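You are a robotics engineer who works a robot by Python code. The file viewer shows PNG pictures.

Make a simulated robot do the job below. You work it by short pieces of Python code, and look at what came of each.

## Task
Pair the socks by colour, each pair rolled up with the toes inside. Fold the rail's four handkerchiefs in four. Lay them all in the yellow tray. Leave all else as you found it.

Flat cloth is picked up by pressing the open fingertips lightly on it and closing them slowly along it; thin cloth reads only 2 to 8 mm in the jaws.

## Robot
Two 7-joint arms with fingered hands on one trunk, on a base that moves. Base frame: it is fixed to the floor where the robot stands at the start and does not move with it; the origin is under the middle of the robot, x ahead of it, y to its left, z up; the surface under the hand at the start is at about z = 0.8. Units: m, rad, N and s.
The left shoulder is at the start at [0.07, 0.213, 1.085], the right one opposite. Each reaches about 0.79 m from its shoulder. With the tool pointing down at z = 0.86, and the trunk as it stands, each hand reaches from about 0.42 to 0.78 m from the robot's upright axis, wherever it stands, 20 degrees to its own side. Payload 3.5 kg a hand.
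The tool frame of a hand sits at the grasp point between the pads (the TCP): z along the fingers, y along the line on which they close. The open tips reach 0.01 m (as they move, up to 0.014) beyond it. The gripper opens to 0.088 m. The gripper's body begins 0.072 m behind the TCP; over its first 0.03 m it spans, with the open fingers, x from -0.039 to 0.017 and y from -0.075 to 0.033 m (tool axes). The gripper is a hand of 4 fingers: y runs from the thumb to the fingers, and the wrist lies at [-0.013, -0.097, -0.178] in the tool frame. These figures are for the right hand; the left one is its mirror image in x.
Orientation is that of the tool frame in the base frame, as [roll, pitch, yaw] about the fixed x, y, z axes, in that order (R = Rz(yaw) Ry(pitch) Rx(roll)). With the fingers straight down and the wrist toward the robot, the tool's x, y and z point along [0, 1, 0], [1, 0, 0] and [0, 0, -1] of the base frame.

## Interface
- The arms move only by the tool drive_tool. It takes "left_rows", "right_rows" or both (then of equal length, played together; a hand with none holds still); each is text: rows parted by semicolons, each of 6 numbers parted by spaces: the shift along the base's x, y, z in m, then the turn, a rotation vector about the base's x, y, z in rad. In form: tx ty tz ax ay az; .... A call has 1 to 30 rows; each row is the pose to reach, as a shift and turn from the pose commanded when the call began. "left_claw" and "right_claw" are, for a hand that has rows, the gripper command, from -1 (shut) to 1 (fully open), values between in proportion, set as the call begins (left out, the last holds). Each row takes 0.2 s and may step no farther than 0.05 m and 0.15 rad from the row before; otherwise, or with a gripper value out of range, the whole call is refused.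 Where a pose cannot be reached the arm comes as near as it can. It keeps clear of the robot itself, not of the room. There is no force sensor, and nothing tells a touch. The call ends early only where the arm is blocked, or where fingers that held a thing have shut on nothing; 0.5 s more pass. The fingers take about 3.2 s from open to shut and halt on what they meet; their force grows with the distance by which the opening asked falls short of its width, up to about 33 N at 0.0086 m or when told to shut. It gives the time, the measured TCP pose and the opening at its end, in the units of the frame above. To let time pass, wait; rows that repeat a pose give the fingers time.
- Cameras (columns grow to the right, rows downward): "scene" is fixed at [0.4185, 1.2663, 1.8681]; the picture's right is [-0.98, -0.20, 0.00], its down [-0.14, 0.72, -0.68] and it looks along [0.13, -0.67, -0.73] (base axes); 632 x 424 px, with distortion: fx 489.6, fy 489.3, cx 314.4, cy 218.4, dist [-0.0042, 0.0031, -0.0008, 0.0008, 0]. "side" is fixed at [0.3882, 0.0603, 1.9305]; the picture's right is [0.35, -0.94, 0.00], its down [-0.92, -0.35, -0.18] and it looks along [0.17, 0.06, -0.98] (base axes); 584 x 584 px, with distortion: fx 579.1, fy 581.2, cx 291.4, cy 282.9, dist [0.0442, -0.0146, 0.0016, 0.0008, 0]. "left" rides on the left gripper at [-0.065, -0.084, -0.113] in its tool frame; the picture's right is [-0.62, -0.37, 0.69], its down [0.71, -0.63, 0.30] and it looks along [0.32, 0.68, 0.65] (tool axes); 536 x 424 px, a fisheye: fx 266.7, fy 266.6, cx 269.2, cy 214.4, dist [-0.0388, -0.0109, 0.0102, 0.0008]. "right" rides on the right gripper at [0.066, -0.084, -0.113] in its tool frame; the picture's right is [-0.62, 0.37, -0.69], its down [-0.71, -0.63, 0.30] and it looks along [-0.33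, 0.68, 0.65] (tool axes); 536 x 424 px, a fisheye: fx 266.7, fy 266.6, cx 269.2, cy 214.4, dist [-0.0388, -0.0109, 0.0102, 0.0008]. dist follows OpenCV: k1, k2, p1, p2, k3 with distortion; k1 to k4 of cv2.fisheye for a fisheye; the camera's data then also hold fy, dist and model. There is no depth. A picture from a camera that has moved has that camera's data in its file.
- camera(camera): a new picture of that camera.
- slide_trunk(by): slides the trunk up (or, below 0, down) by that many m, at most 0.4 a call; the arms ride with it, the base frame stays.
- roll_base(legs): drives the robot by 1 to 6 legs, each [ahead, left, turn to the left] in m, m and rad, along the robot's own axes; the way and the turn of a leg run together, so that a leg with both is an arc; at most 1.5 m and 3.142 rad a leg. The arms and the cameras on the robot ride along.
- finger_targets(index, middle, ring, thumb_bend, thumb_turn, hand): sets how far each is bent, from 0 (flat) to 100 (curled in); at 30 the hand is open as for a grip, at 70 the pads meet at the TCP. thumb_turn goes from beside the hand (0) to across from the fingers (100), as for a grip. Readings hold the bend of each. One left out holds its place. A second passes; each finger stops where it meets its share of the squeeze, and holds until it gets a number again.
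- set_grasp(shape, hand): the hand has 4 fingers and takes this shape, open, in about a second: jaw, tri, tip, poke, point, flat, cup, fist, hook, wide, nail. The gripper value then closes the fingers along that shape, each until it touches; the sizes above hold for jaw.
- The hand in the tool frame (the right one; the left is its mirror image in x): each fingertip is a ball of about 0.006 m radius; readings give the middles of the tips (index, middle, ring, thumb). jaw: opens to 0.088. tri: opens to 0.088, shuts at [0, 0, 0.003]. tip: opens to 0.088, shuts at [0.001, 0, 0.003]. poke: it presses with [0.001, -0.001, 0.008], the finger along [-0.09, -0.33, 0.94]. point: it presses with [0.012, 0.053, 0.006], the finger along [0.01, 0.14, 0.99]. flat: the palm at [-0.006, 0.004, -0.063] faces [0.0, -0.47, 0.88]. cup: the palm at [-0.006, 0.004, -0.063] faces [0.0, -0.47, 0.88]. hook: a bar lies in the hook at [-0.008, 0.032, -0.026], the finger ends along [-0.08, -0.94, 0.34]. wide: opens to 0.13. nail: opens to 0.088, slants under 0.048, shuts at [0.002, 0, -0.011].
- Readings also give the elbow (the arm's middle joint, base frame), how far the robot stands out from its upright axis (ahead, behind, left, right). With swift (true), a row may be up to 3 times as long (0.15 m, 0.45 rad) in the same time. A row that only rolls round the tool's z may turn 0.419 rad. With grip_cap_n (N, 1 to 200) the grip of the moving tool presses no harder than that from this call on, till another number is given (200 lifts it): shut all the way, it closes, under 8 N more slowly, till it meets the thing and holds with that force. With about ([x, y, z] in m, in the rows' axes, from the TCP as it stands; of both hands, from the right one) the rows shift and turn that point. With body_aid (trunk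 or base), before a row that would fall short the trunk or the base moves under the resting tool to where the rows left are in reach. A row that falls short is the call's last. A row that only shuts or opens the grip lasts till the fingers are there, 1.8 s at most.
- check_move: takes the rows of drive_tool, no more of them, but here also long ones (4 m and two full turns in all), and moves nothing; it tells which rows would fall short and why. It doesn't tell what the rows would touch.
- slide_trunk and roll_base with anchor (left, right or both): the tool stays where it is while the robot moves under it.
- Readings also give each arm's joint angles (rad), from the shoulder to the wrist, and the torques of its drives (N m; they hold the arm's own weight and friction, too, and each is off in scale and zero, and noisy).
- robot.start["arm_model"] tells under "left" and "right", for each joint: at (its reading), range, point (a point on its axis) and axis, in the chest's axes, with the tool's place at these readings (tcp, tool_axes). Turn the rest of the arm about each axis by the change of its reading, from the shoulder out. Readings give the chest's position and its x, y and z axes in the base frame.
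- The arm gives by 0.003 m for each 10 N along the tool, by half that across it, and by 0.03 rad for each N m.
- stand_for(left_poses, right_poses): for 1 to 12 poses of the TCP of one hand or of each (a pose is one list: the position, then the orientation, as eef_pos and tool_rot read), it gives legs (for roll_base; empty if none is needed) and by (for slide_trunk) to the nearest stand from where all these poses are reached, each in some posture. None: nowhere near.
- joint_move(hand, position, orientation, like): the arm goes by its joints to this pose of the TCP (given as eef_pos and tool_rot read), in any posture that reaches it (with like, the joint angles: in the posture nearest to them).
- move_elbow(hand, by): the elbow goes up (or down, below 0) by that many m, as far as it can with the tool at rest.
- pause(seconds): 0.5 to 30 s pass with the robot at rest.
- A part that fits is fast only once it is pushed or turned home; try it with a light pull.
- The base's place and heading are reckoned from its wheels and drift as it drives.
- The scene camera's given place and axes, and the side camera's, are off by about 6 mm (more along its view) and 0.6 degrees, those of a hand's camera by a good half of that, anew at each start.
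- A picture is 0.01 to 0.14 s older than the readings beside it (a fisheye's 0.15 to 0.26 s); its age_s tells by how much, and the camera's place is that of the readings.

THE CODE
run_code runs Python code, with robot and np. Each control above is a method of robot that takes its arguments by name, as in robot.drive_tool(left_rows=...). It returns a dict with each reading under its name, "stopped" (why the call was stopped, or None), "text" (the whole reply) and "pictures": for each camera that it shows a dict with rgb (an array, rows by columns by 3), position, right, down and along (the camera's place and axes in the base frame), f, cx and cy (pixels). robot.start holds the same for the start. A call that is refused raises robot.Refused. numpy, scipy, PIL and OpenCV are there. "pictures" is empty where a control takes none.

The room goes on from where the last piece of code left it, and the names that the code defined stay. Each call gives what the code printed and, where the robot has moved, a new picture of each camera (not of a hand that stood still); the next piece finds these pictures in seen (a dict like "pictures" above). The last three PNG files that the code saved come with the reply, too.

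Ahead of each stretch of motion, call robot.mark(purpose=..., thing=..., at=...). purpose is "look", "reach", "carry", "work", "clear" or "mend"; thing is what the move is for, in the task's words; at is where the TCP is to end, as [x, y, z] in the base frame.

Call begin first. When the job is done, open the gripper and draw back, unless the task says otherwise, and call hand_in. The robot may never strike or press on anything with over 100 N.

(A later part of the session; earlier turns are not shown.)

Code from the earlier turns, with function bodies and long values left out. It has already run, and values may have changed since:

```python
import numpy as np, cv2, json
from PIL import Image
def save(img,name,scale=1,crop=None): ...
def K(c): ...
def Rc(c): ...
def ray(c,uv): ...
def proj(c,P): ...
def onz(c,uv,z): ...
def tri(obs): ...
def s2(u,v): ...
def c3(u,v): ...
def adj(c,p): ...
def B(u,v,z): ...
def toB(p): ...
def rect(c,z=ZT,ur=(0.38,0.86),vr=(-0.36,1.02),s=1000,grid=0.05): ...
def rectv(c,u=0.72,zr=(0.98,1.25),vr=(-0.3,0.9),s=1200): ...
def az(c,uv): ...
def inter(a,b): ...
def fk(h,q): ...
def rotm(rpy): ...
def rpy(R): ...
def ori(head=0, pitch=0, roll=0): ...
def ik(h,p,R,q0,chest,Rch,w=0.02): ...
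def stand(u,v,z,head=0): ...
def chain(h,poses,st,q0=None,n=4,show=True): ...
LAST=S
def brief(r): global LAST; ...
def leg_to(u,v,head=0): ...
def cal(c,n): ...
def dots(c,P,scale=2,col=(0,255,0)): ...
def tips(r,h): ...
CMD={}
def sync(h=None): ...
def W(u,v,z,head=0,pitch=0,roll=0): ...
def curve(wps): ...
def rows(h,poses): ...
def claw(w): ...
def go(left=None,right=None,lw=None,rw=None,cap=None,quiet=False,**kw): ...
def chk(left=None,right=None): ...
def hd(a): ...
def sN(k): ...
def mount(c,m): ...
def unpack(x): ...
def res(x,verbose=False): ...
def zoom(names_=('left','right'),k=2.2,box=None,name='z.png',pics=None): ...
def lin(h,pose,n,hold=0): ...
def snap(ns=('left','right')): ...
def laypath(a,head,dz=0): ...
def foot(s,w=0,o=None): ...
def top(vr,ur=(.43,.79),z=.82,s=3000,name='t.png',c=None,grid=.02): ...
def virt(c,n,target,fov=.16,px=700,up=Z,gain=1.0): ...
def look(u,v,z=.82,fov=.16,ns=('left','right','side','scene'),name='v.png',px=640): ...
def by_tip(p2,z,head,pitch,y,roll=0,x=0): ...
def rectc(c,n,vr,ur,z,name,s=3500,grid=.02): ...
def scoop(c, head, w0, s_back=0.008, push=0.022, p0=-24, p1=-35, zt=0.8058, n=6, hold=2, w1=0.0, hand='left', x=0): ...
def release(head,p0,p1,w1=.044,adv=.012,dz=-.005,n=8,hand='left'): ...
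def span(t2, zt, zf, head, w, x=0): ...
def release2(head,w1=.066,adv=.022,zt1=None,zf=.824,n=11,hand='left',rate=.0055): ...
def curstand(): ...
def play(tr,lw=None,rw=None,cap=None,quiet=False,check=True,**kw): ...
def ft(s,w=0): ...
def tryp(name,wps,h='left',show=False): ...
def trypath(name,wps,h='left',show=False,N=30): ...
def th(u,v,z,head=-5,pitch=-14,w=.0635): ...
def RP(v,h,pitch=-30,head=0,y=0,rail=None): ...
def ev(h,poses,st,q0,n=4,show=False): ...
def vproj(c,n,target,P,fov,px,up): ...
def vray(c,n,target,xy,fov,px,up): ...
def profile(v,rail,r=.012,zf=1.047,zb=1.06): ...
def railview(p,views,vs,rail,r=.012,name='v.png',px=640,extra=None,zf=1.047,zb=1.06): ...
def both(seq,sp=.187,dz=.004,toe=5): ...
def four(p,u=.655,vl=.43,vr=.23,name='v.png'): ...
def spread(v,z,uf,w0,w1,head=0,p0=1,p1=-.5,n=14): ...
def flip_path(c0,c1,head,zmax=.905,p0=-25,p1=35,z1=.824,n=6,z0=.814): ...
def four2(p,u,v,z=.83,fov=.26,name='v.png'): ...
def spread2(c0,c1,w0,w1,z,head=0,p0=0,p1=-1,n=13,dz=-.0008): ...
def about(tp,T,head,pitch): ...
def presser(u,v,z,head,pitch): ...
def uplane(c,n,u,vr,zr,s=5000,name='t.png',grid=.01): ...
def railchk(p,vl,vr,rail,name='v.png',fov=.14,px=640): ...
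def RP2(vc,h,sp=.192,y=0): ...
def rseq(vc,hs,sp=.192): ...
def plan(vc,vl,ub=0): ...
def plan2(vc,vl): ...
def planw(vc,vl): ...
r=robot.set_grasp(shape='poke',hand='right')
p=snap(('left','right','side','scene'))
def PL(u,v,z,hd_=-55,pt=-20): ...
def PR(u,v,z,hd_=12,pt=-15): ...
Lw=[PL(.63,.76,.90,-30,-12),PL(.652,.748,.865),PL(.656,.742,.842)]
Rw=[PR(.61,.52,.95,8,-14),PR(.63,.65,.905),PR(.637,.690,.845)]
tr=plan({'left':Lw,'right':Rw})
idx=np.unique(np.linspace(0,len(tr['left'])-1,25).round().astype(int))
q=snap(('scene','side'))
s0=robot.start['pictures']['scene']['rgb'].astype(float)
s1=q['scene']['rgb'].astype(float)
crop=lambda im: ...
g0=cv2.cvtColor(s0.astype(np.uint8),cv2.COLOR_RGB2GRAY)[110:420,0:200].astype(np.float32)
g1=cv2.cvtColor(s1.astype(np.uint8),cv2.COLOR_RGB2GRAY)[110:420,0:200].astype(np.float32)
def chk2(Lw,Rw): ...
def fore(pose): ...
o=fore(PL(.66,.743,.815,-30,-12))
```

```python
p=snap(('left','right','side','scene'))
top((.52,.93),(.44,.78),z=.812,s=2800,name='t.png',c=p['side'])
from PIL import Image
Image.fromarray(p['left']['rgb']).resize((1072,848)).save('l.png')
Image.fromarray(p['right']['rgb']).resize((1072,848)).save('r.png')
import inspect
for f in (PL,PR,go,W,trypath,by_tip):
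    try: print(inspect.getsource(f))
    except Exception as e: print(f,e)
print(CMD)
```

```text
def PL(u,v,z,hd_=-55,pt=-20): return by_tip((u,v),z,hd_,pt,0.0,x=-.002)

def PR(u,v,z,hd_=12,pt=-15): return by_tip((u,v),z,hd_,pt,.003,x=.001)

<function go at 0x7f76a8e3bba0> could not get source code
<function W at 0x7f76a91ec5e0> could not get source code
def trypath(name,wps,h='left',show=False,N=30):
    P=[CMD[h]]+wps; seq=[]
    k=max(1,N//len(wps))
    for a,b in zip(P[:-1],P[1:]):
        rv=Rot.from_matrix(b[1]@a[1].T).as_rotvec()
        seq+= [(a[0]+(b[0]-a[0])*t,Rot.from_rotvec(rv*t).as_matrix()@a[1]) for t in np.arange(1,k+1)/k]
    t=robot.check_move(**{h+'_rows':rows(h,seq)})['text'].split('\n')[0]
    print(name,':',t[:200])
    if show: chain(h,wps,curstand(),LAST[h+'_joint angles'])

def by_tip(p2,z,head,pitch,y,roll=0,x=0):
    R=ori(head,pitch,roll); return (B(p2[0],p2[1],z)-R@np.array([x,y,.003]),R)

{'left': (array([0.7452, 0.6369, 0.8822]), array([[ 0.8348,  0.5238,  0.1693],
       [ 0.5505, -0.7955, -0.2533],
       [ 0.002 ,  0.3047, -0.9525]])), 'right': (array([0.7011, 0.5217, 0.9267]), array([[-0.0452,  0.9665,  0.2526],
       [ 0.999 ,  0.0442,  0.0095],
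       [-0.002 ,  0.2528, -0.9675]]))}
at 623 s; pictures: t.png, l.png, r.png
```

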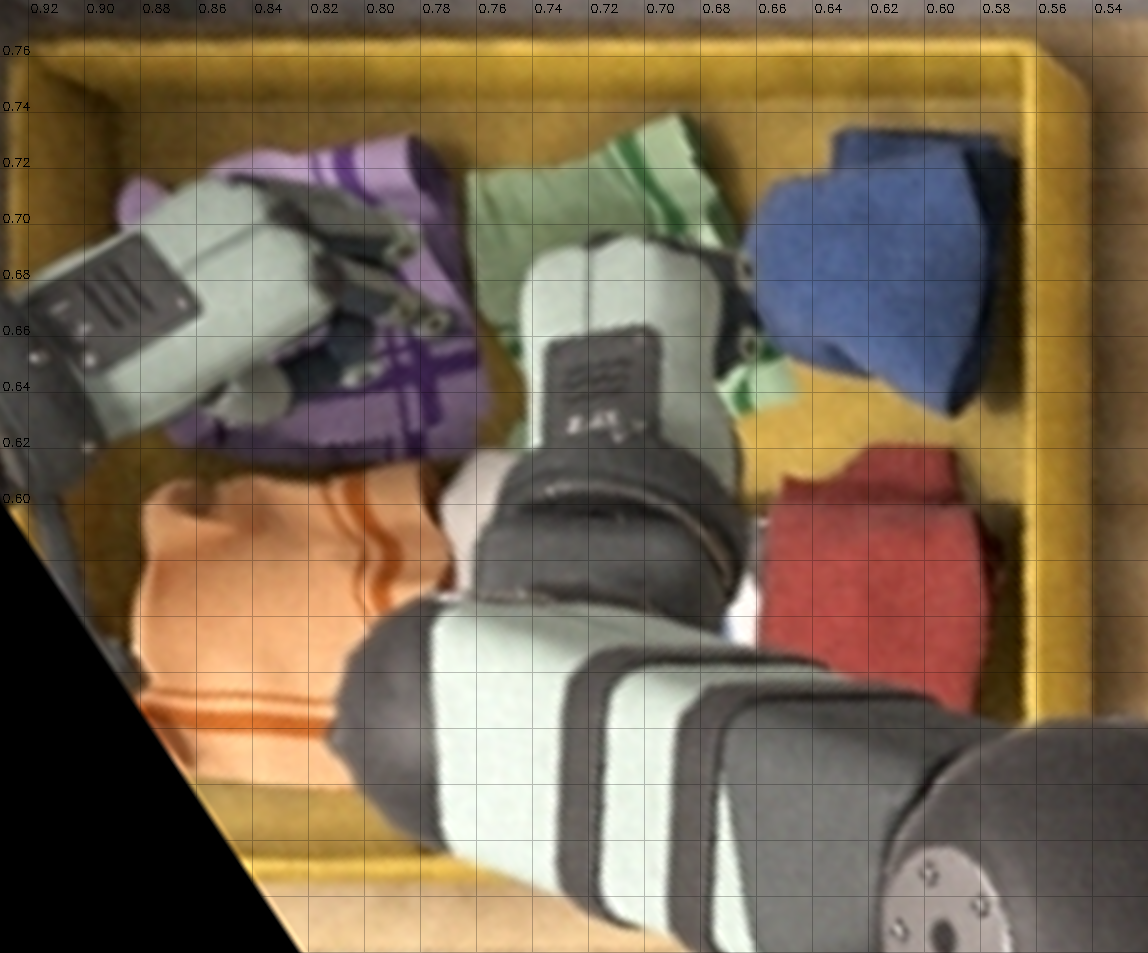

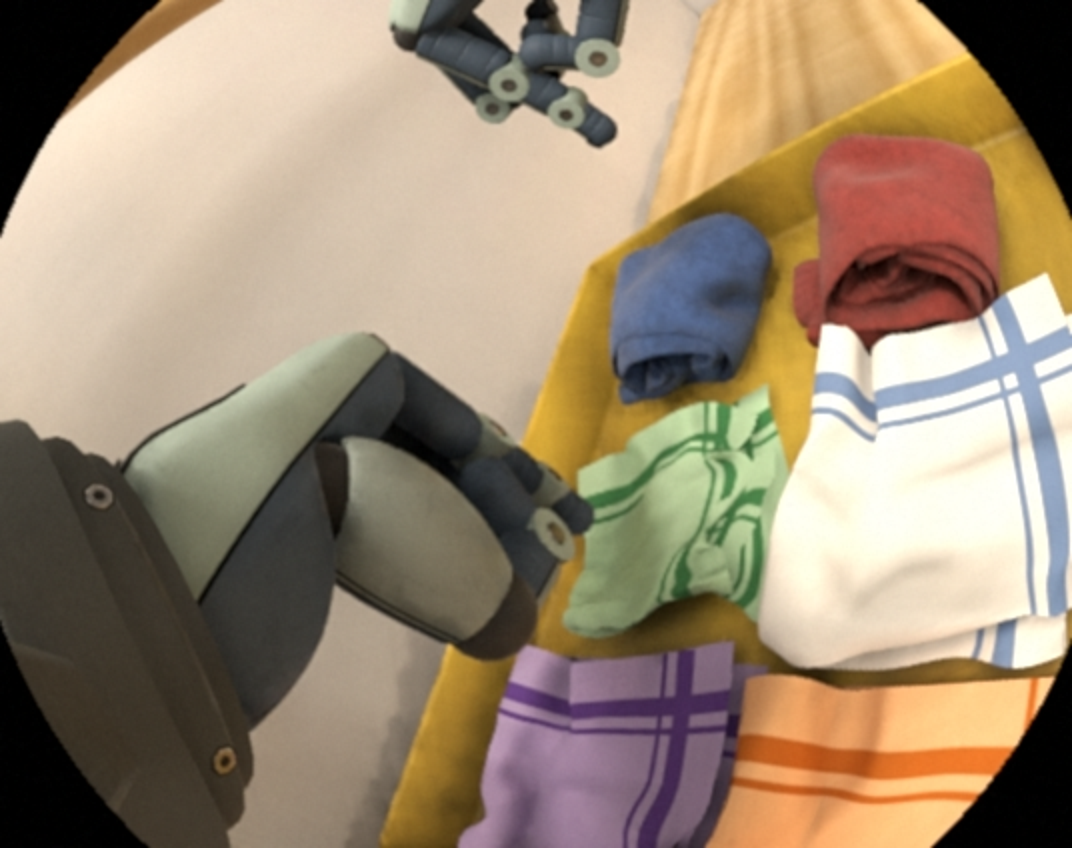

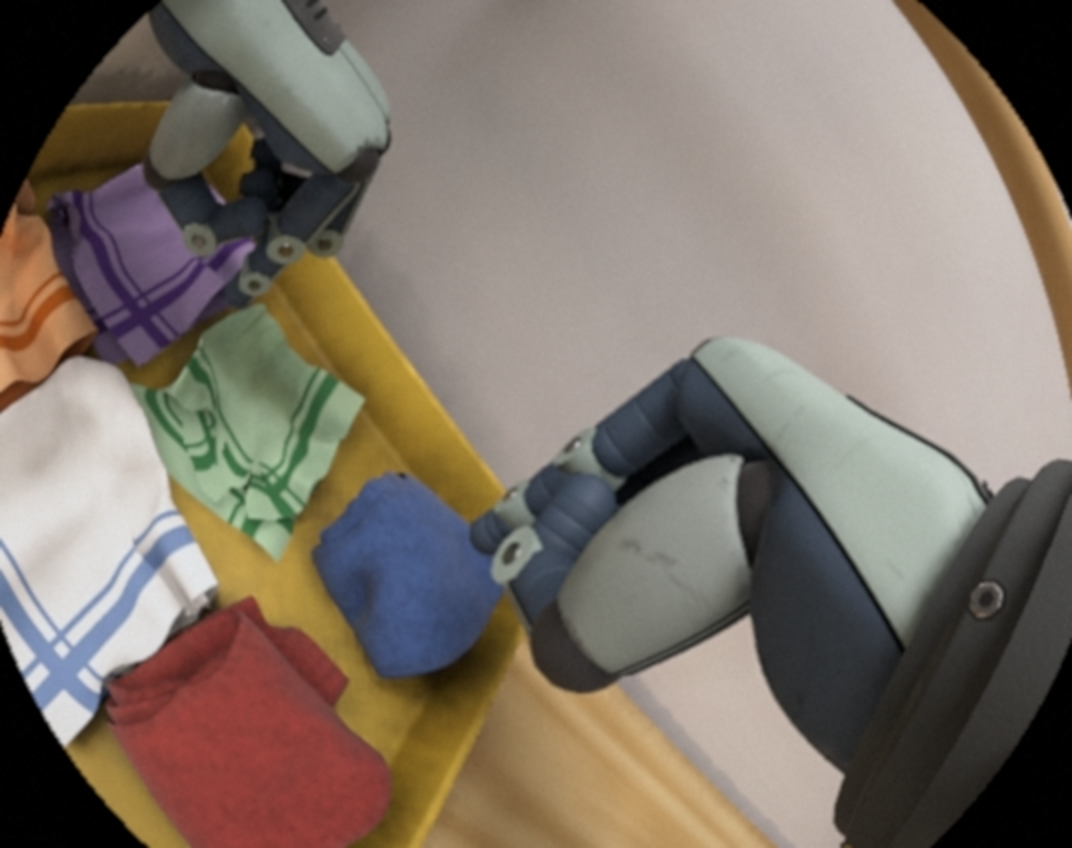

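```python
top((.62,.80),(.59,.76),z=.812,s=5000,name='tl.png',c=p['left'])
top((.62,.80),(.59,.76),z=.812,s=5000,name='tr.png',c=p['right'])
```

```text
at 623 s; pictures: tl.png, tr.png
```

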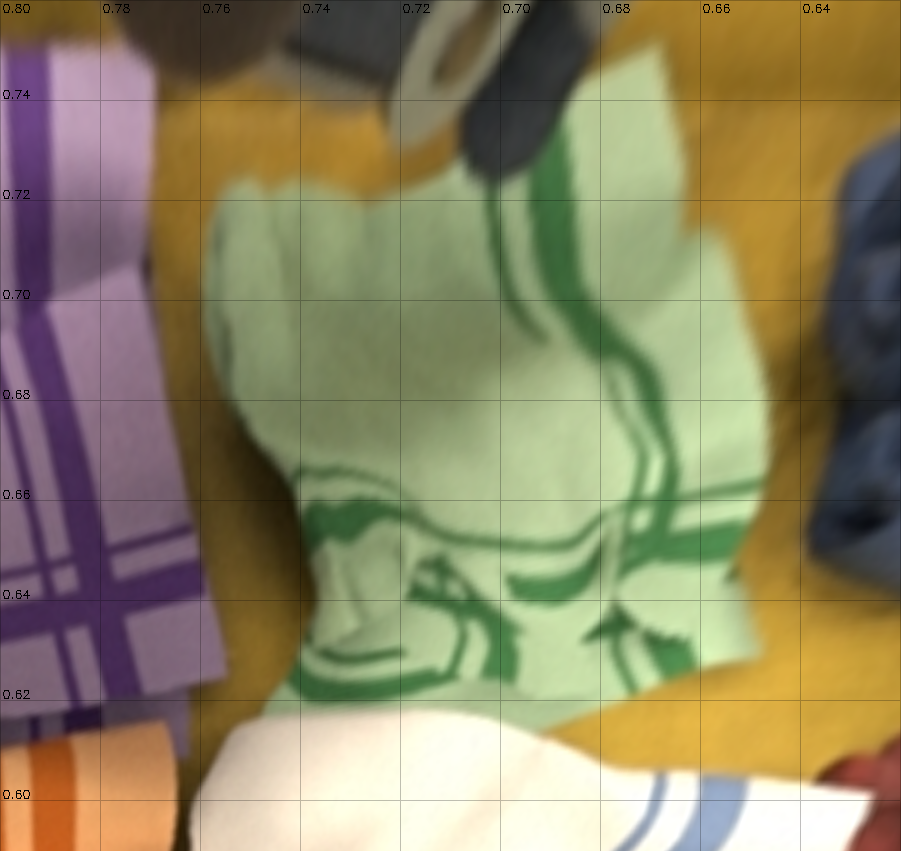

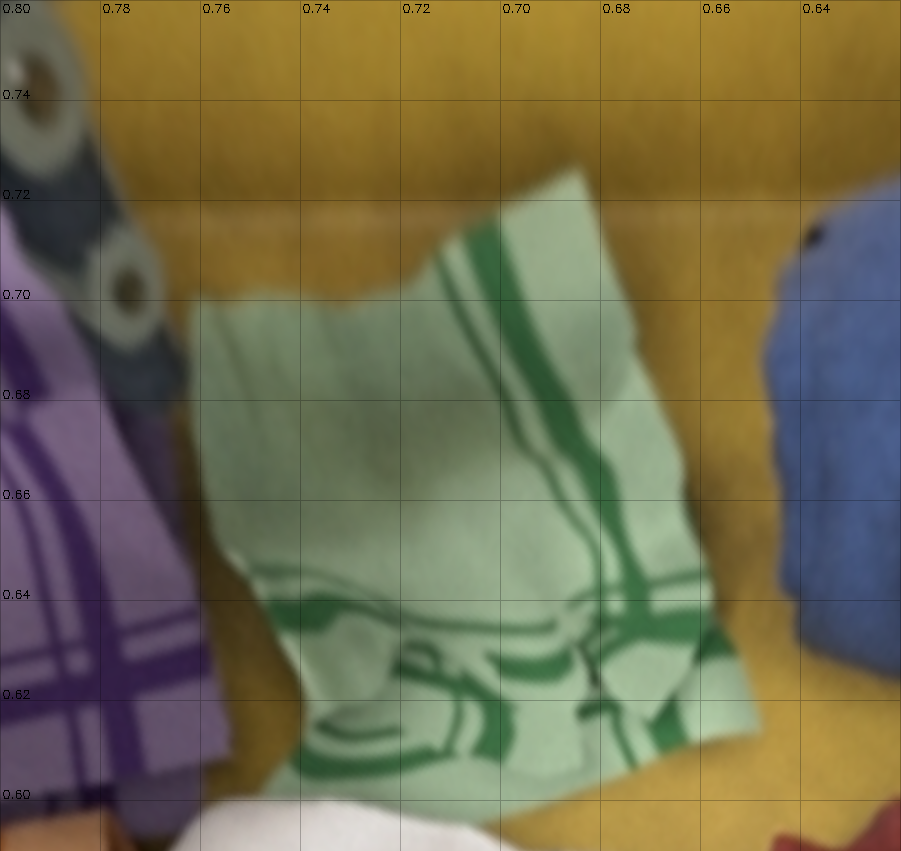

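```python
rectc(p['left'],'left',(.62,.80),(.59,.76),.814,'tl.png',s=5000,grid=.01)
rectc(p['right'],'right',(.62,.80),(.59,.76),.814,'tr.png',s=5000,grid=.01)
four2(p,.66,.70,.815,.17)
print(np.round(LAST['right_fingertips'],3),np.round(LAST['left_fingertips'],3))
for hd in (-20,-25,-30):
  for pt in (-10,-18):
    q,e,pts=fore(PL(.655,.742,.815,hd,pt))
    el,wr=toB(pts[3]),toB(pts[5]); t=(0.5-el[0])/(wr[0]-el[0])
    print(hd,pt,'err %.4f'%e,np.round(el,3),np.round(wr,3),'v at u=.5: %.3f'%(el[1]+t*(wr[1]-el[1])),np.round(q,2))
```

```text
[[ 0.003 -0.003  0.002]
 [-0.007 -0.003 -0.04 ]
 [-0.021 -0.006 -0.046]
 [ 0.005 -0.003 -0.034]] [[-0.002  0.001  0.004]
 [ 0.006 -0.004 -0.04 ]
 [ 0.02  -0.006 -0.046]
 [-0.005 -0.002 -0.034]]
-20 -10 err 0.0001 [0.29  0.932 1.232] [0.423 0.867 0.976] v at u=.5: 0.830 [ 1.86  0.17  0.29  1.57 -0.08  0.43 -0.56]
-20 -18 err 0.0001 [0.287 0.951 1.216] [0.402 0.872 0.957] v at u=.5: 0.804 [ 1.81  0.24  0.3   1.62 -0.22  0.6  -0.71]
-25 -10 err 0.0001 [0.289 0.937 1.23 ] [0.427 0.878 0.976] v at u=.5: 0.846 [ 1.86  0.18  0.26  1.55 -0.17  0.37 -0.65]
-25 -18 err 0.0000 [0.285 0.956 1.213] [0.407 0.884 0.957] v at u=.5: 0.828 [ 1.8   0.25  0.26  1.59 -0.33  0.52 -0.8 ]
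-30 -10 err 0.0000 [0.289 0.941 1.227] [0.432 0.888 0.976] v at u=.5: 0.863 [ 1.85  0.19  0.23  1.51 -0.26  0.3  -0.73]
-30 -18 err 0.0000 [0.284 0.96  1.21 ] [0.412 0.896 0.957] v at u=.5: 0.851 [ 1.79  0.26  0.23  1.55 -0.41  0.43 -0.88]
at 623 s; pictures: tl.png, tr.png, v.png
```

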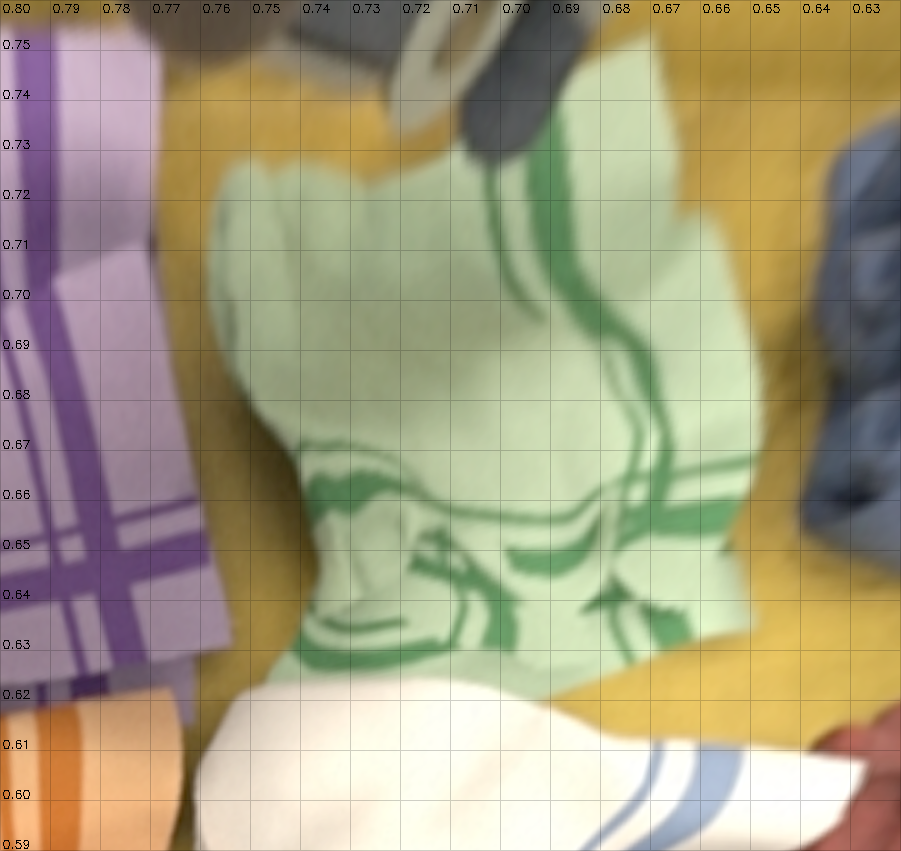

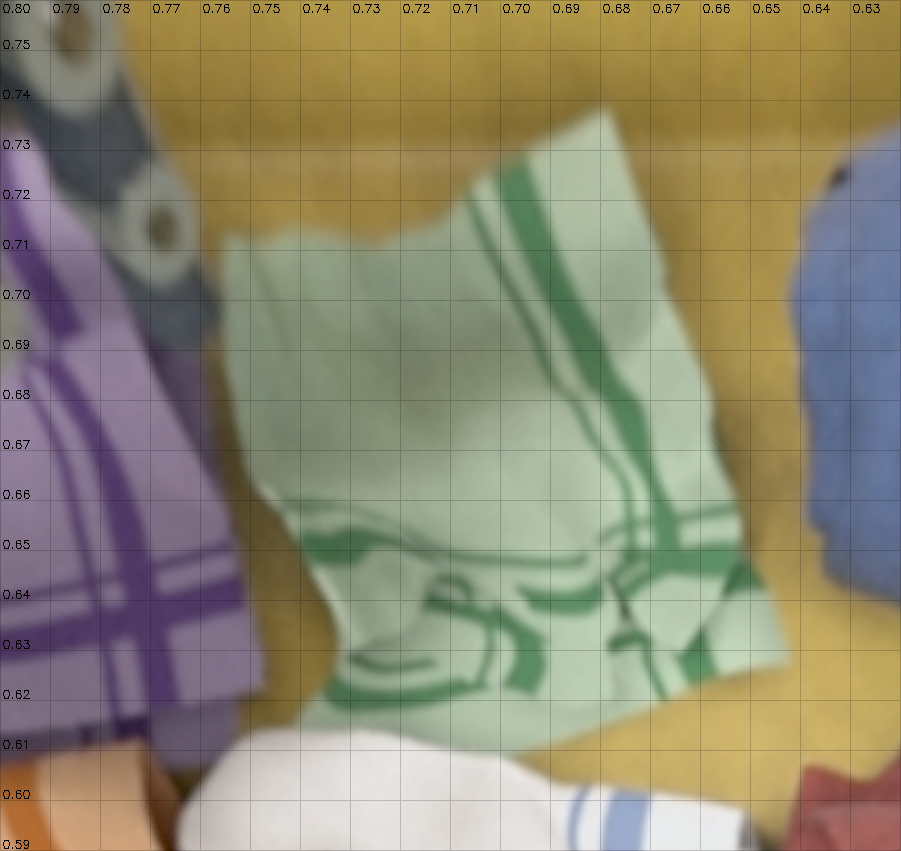

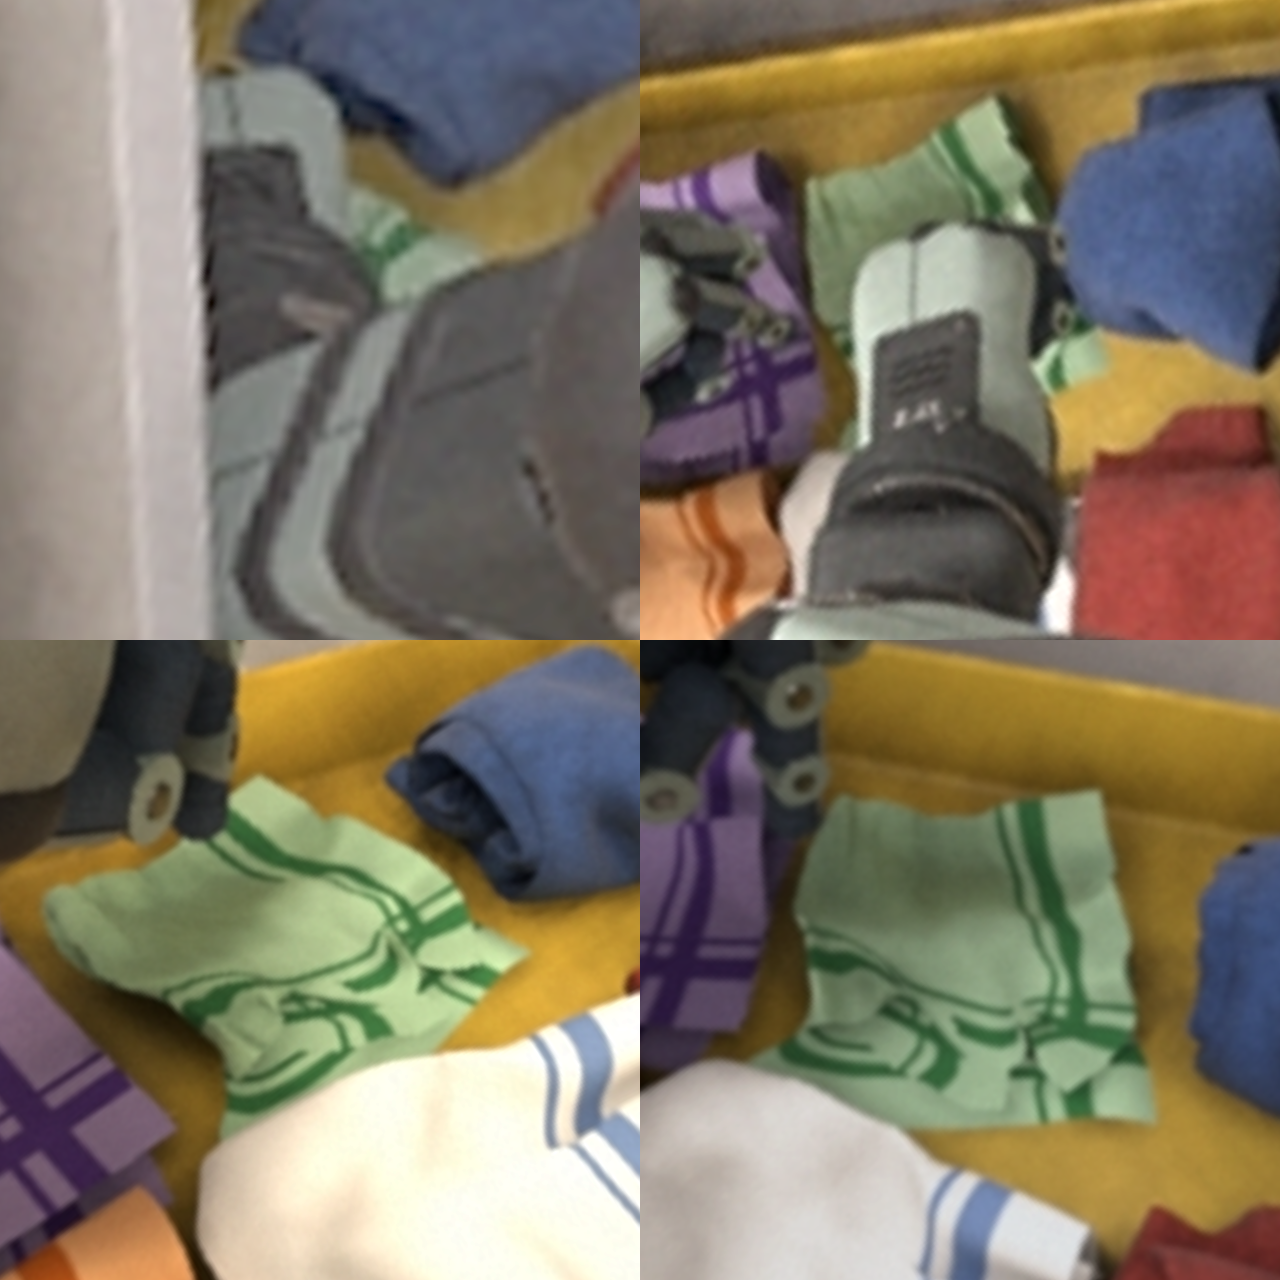

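```python
pl=PL(.665,.740,.835,-28,-16); pr=PR(.630,.672,.862,46,-12)
trypath('L',[pl],'left'); trypath('R',[pr],'right')
q,e,pts=fore(pl); el,wr=toB(pts[3]),toB(pts[5]); print(np.round(el,3),np.round(wr,3))
def campos(pose,h): return toB(pose[0]+pose[1]@np.array([.066 if h=='right' else -.065,-.084,-.113]))
print(np.round(campos(pl,'left'),3),np.round(campos(pr,'right'),3),np.round(campos(PR(.632,.688,.81,46,-12),'right'),3))
chain('right',[pr,PR(.632,.688,.81,46,-12),PR(.636,.66,.81,46,-12)],curstand(),LAST['right_joint angles']);
```

```text
L : every row is in reach
R : every row is in reach
[0.284 0.951 1.231] [0.425 0.889 0.982]
[0.536 0.737 0.923] [0.507 0.639 0.957] [0.509 0.655 0.905]
right [0.628 0.669 0.864] err 0.0001 [ 1.73  0.23  0.85  1.52  0.14  0.23 -1.1 ] elbow [0.42 0.37 1.2 ] wrist [0.55 0.57 1.02]
right [0.63  0.685 0.812] err 0.0000 [ 1.59  0.15  0.83  1.36  0.08  0.24 -1.14] elbow [0.43 0.39 1.16] wrist [0.55 0.58 0.97]
right [0.634 0.657 0.812] err 0.0001 [ 1.6   0.21  0.8   1.39  0.04  0.21 -1.17] elbow [0.43 0.37 1.16] wrist [0.55 0.55 0.97]
at 623 s; pictures: scene, side
```

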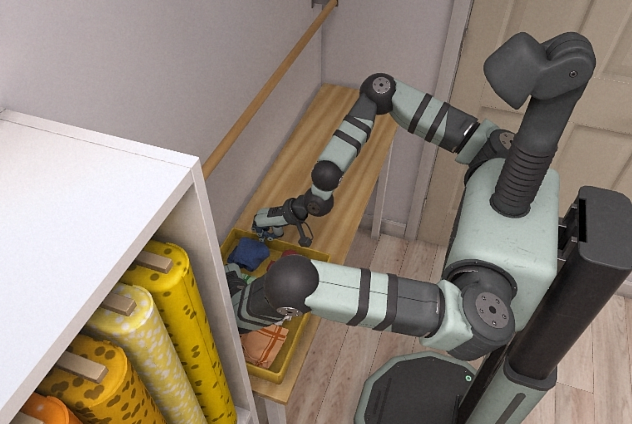

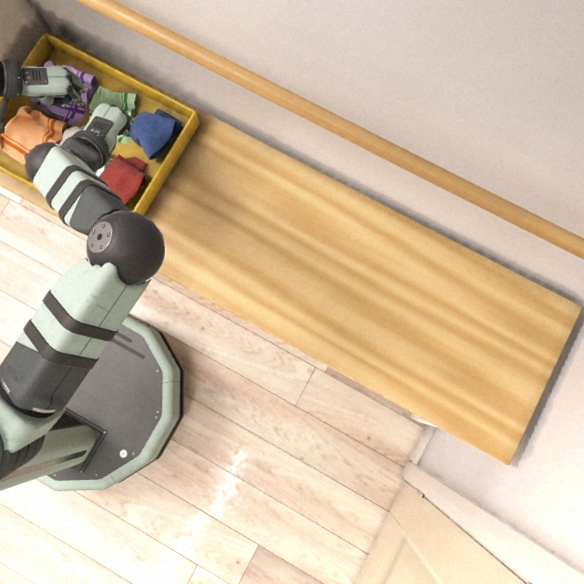

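```python
robot.mark(purpose='reach',thing='green handkerchief',at=pl[0].tolist())
r=go(left=[pl],right=[pr],v=.015)
p=snap(('left','right','side','scene'))
four2(p,.65,.70,.84,.26)
```

```text
t 624.7 stopped None
  left uvz [0.6648 0.7413 0.8377] head/pitch/roll [-27.8 -16.   -0.1] w 0.0 q [ 1.87  0.23  0.24  1.58 -0.3   0.41 -0.77] elb [0.41 0.9  1.23]
  right uvz [0.6276 0.668  0.8641] head/pitch/roll [ 45.9 -12.1   0. ] w 0.0 q [ 1.75  0.23  0.82  1.53  0.12  0.24 -1.08] elb [0.42 0.37 1.21]
  lag left [-0.4 -0.9 -0.2] mm [-0.1  0.   0.2] tips [  0.6   3.9  -3.6 -40.2  -6.1 -46.2  -1.6 -34.1] bend [71.0, 93.0, 95.0, 100.0, 100.0]
  lag right [-0.6 -0.7 -0.2] mm [ 0.1 -0.1 -0.1] tips [ -3.2   1.5  -3.2 -40.4  -6.3 -45.9  -3.2 -34.5] bend [72.0, 93.0, 95.0, 100.0, 100.0]
at 625 s; pictures: scene, right, left, side, v.png
```

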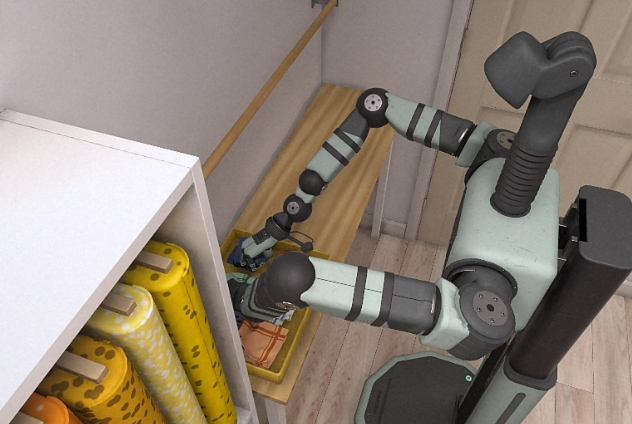

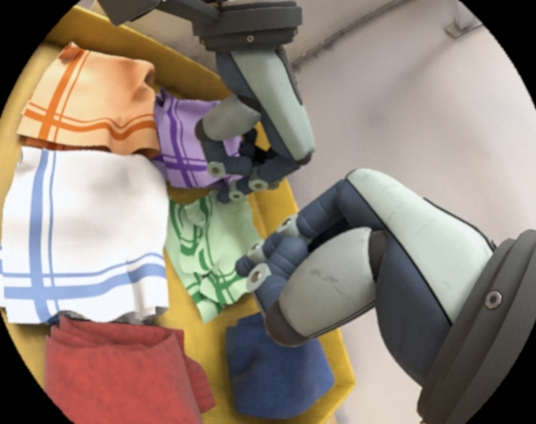

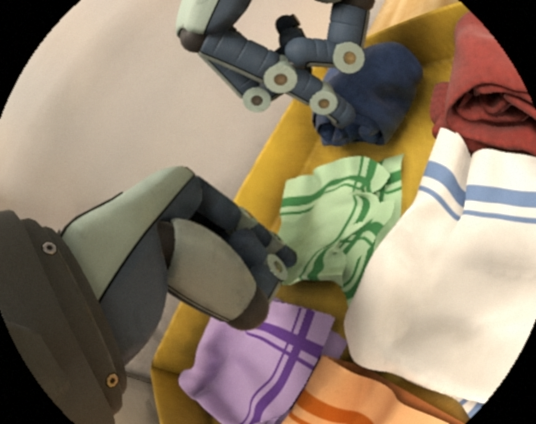

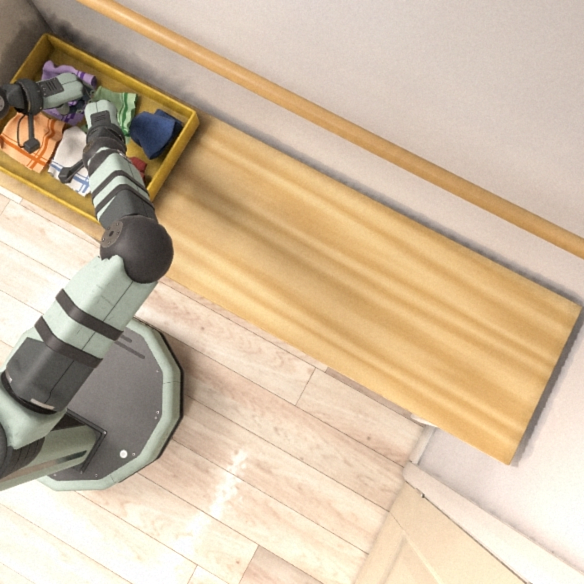

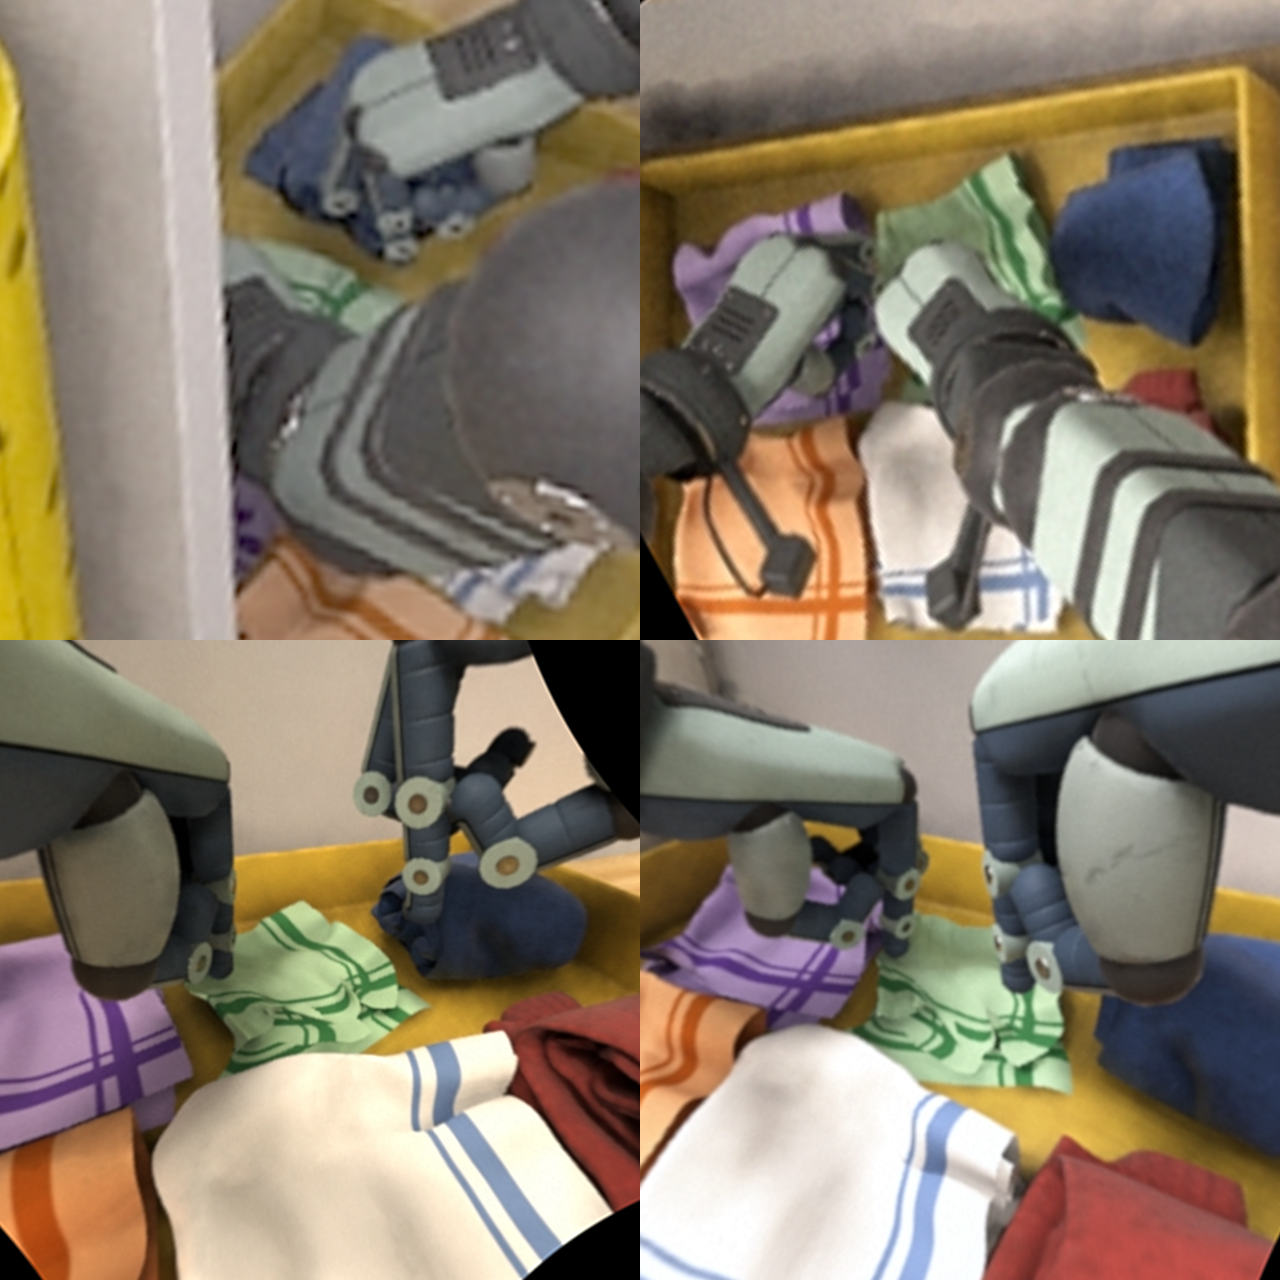

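```python
rectc(p['left'],'left',(.60,.80),(.56,.74),.814,'tl.png',s=5000,grid=.01)
rectc(p['right'],'right',(.60,.80),(.56,.74),.814,'tr.png',s=5000,grid=.01)
# overlay of a grid in the right tool's y-z plane on the left camera
pos=np.array(LAST['right_eef_pos']);R=rotm(LAST['right_tool_rot'])
s=6000; ys=np.arange(.06,-.09,-1/s); zs=np.arange(-.11,.02,1/s)
yy,zz=np.meshgrid(ys,zs); Pp=pos+(np.stack([np.full_like(yy,.005),yy,zz],-1)@R.T)
ims=[]
for n in ('left','scene'):
    c=cal(p[n],n); q=proj(c,Pp.reshape(-1,3)).reshape(*yy.shape,2).astype(np.float32)
    im=cv2.remap(c['rgb'],q[...,0],q[...,1],cv2.INTER_CUBIC).copy()
    for y in np.arange(-.08,.061,.02):
        x=int((.06-y)*s); cv2.line(im,(x,0),(x,im.shape[0]),(255,0,0),1); cv2.putText(im,'%.2f'%y,(x+2,12),0,.4,(0,0,0),1)
    for z in np.arange(-.10,.021,.02):
        x=int((z+.11)*s); cv2.line(im,(0,x),(im.shape[1],x),(255,0,0),1); cv2.putText(im,'%.2f'%z,(2,x-2),0,.4,(0,0,0),1)
    ims.append(im)
Image.fromarray(np.hstack(ims)).save('h.png')
```

```text
at 625 s; pictures: tl.png, tr.png, h.png
```

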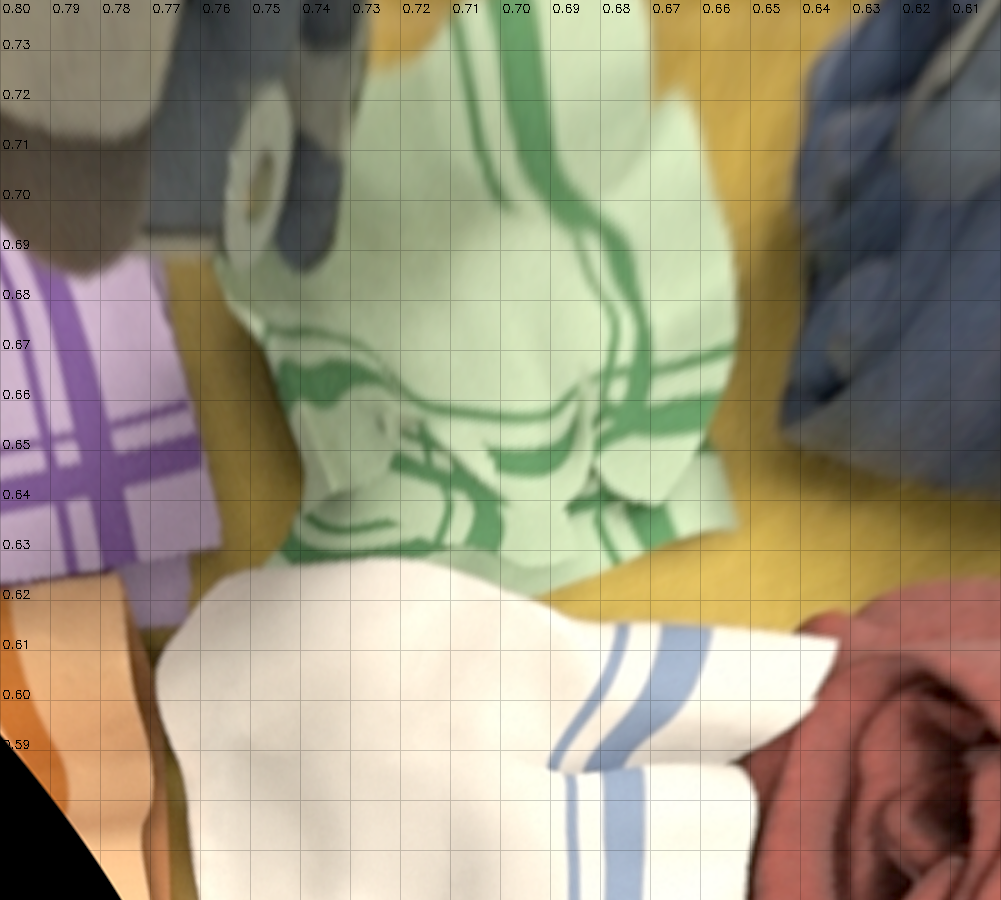

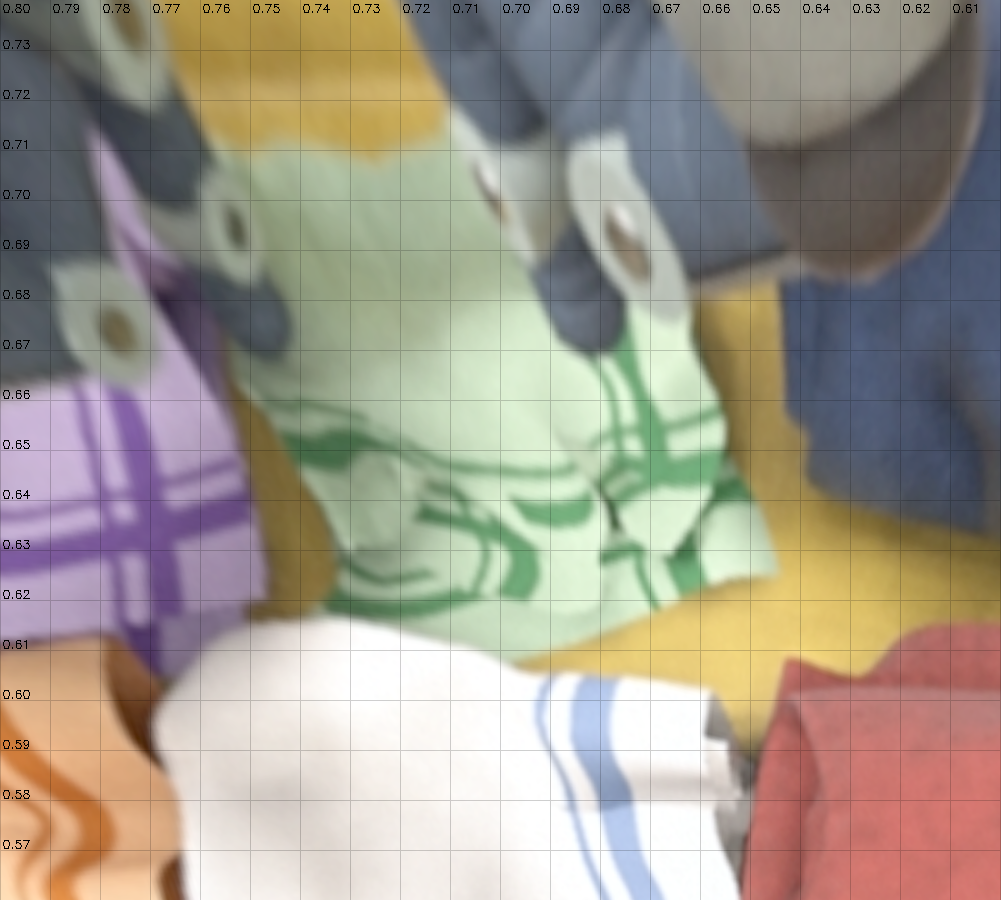

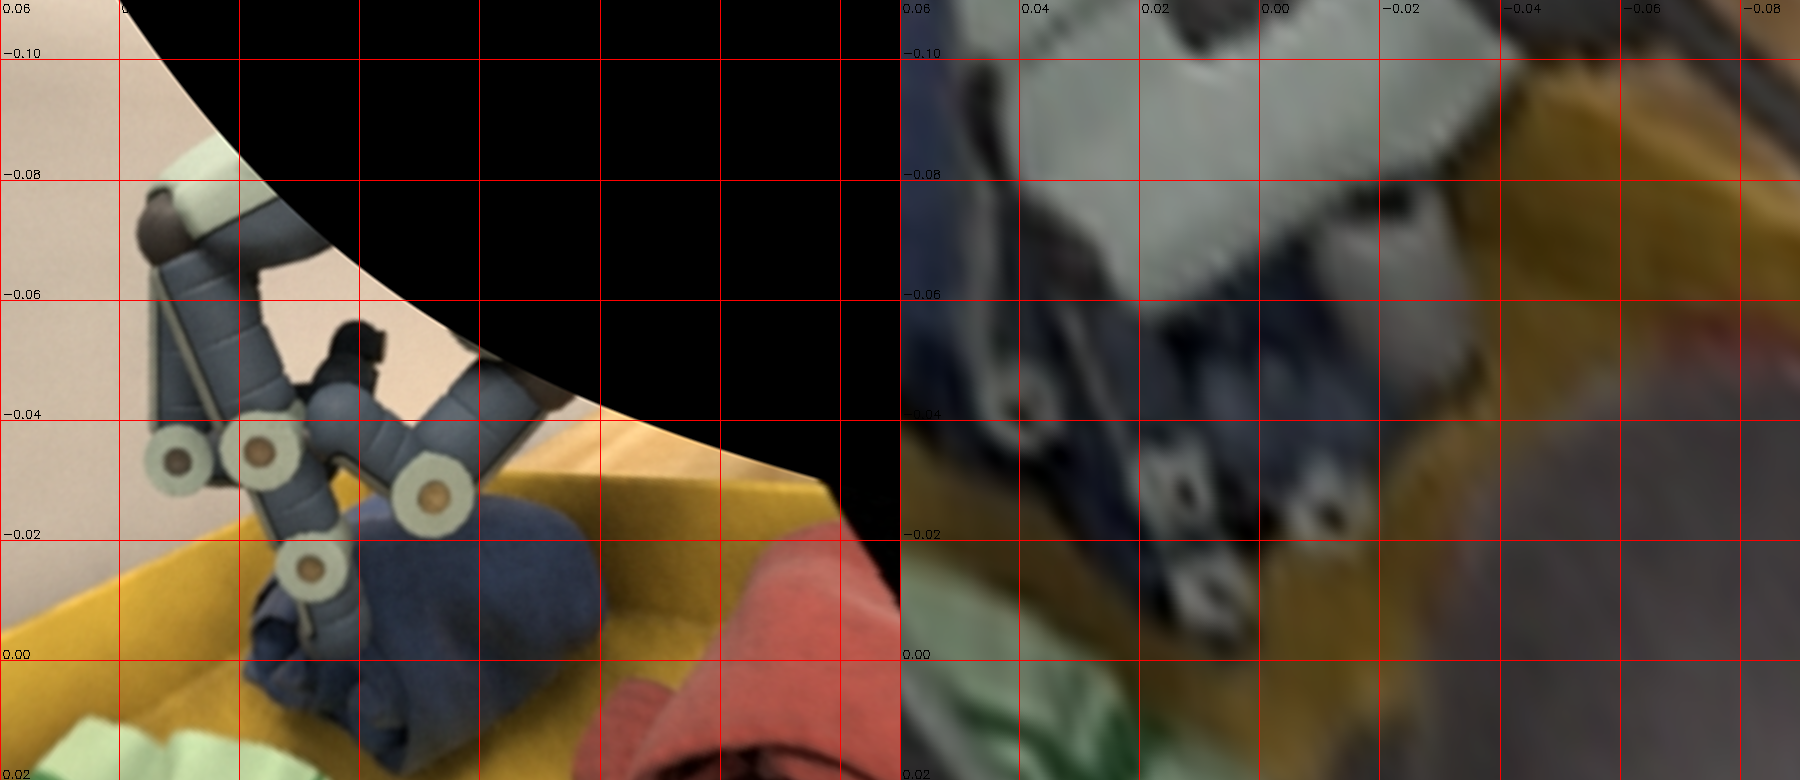

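```python
pl1=PL(.666,.738,.8135,-28,-16)
pr0=PR(.632,.688,.826,54,-7); pr1=PR(.632,.689,.8095,54,-7)
trypath('R',[pr0,pr1,PR(.634,.664,.8095,54,-7)],'right')
robot.mark(purpose='work',thing='green handkerchief',at=pr1[0].tolist())
r=go(left=[PL(.666,.739,.822,-28,-16),pl1],right=[pr0,pr1],v=.010)
p=snap(('left','right','side','scene'))
four2(p,.65,.70,.82,.18)
```

```text
R : every row is in reach
t 626.8 stopped None
  left uvz [0.6662 0.7398 0.8165] head/pitch/roll [-27.9 -16.   -0.1] w 0.0 q [ 1.81  0.22  0.24  1.52 -0.32  0.42 -0.77] elb [0.42 0.9  1.21]
  right uvz [0.6302 0.6857 0.8116] head/pitch/roll [53.6 -6.9  0.1] w 0.0 q [ 1.62  0.1   0.8   1.27  0.12  0.03 -1.17] elb [0.43 0.41 1.17]
  lag left [ 0.  -0.4  0.1] mm [-0.1  0.   0.1] tips [  0.6   3.9  -3.6 -40.2  -6.1 -46.2  -1.6 -34.1] bend [71.0, 93.0, 95.0, 100.0, 100.0]
  lag right [-0.7  0.  -0.5] mm [-0.   0.1 -0.4] tips [ -3.2   1.5  -3.2 -40.4  -6.3 -45.9  -3.2 -34.5] bend [72.0, 93.0, 95.0, 100.0, 100.0]
at 627 s; pictures: scene, right, left, side, v.png
```

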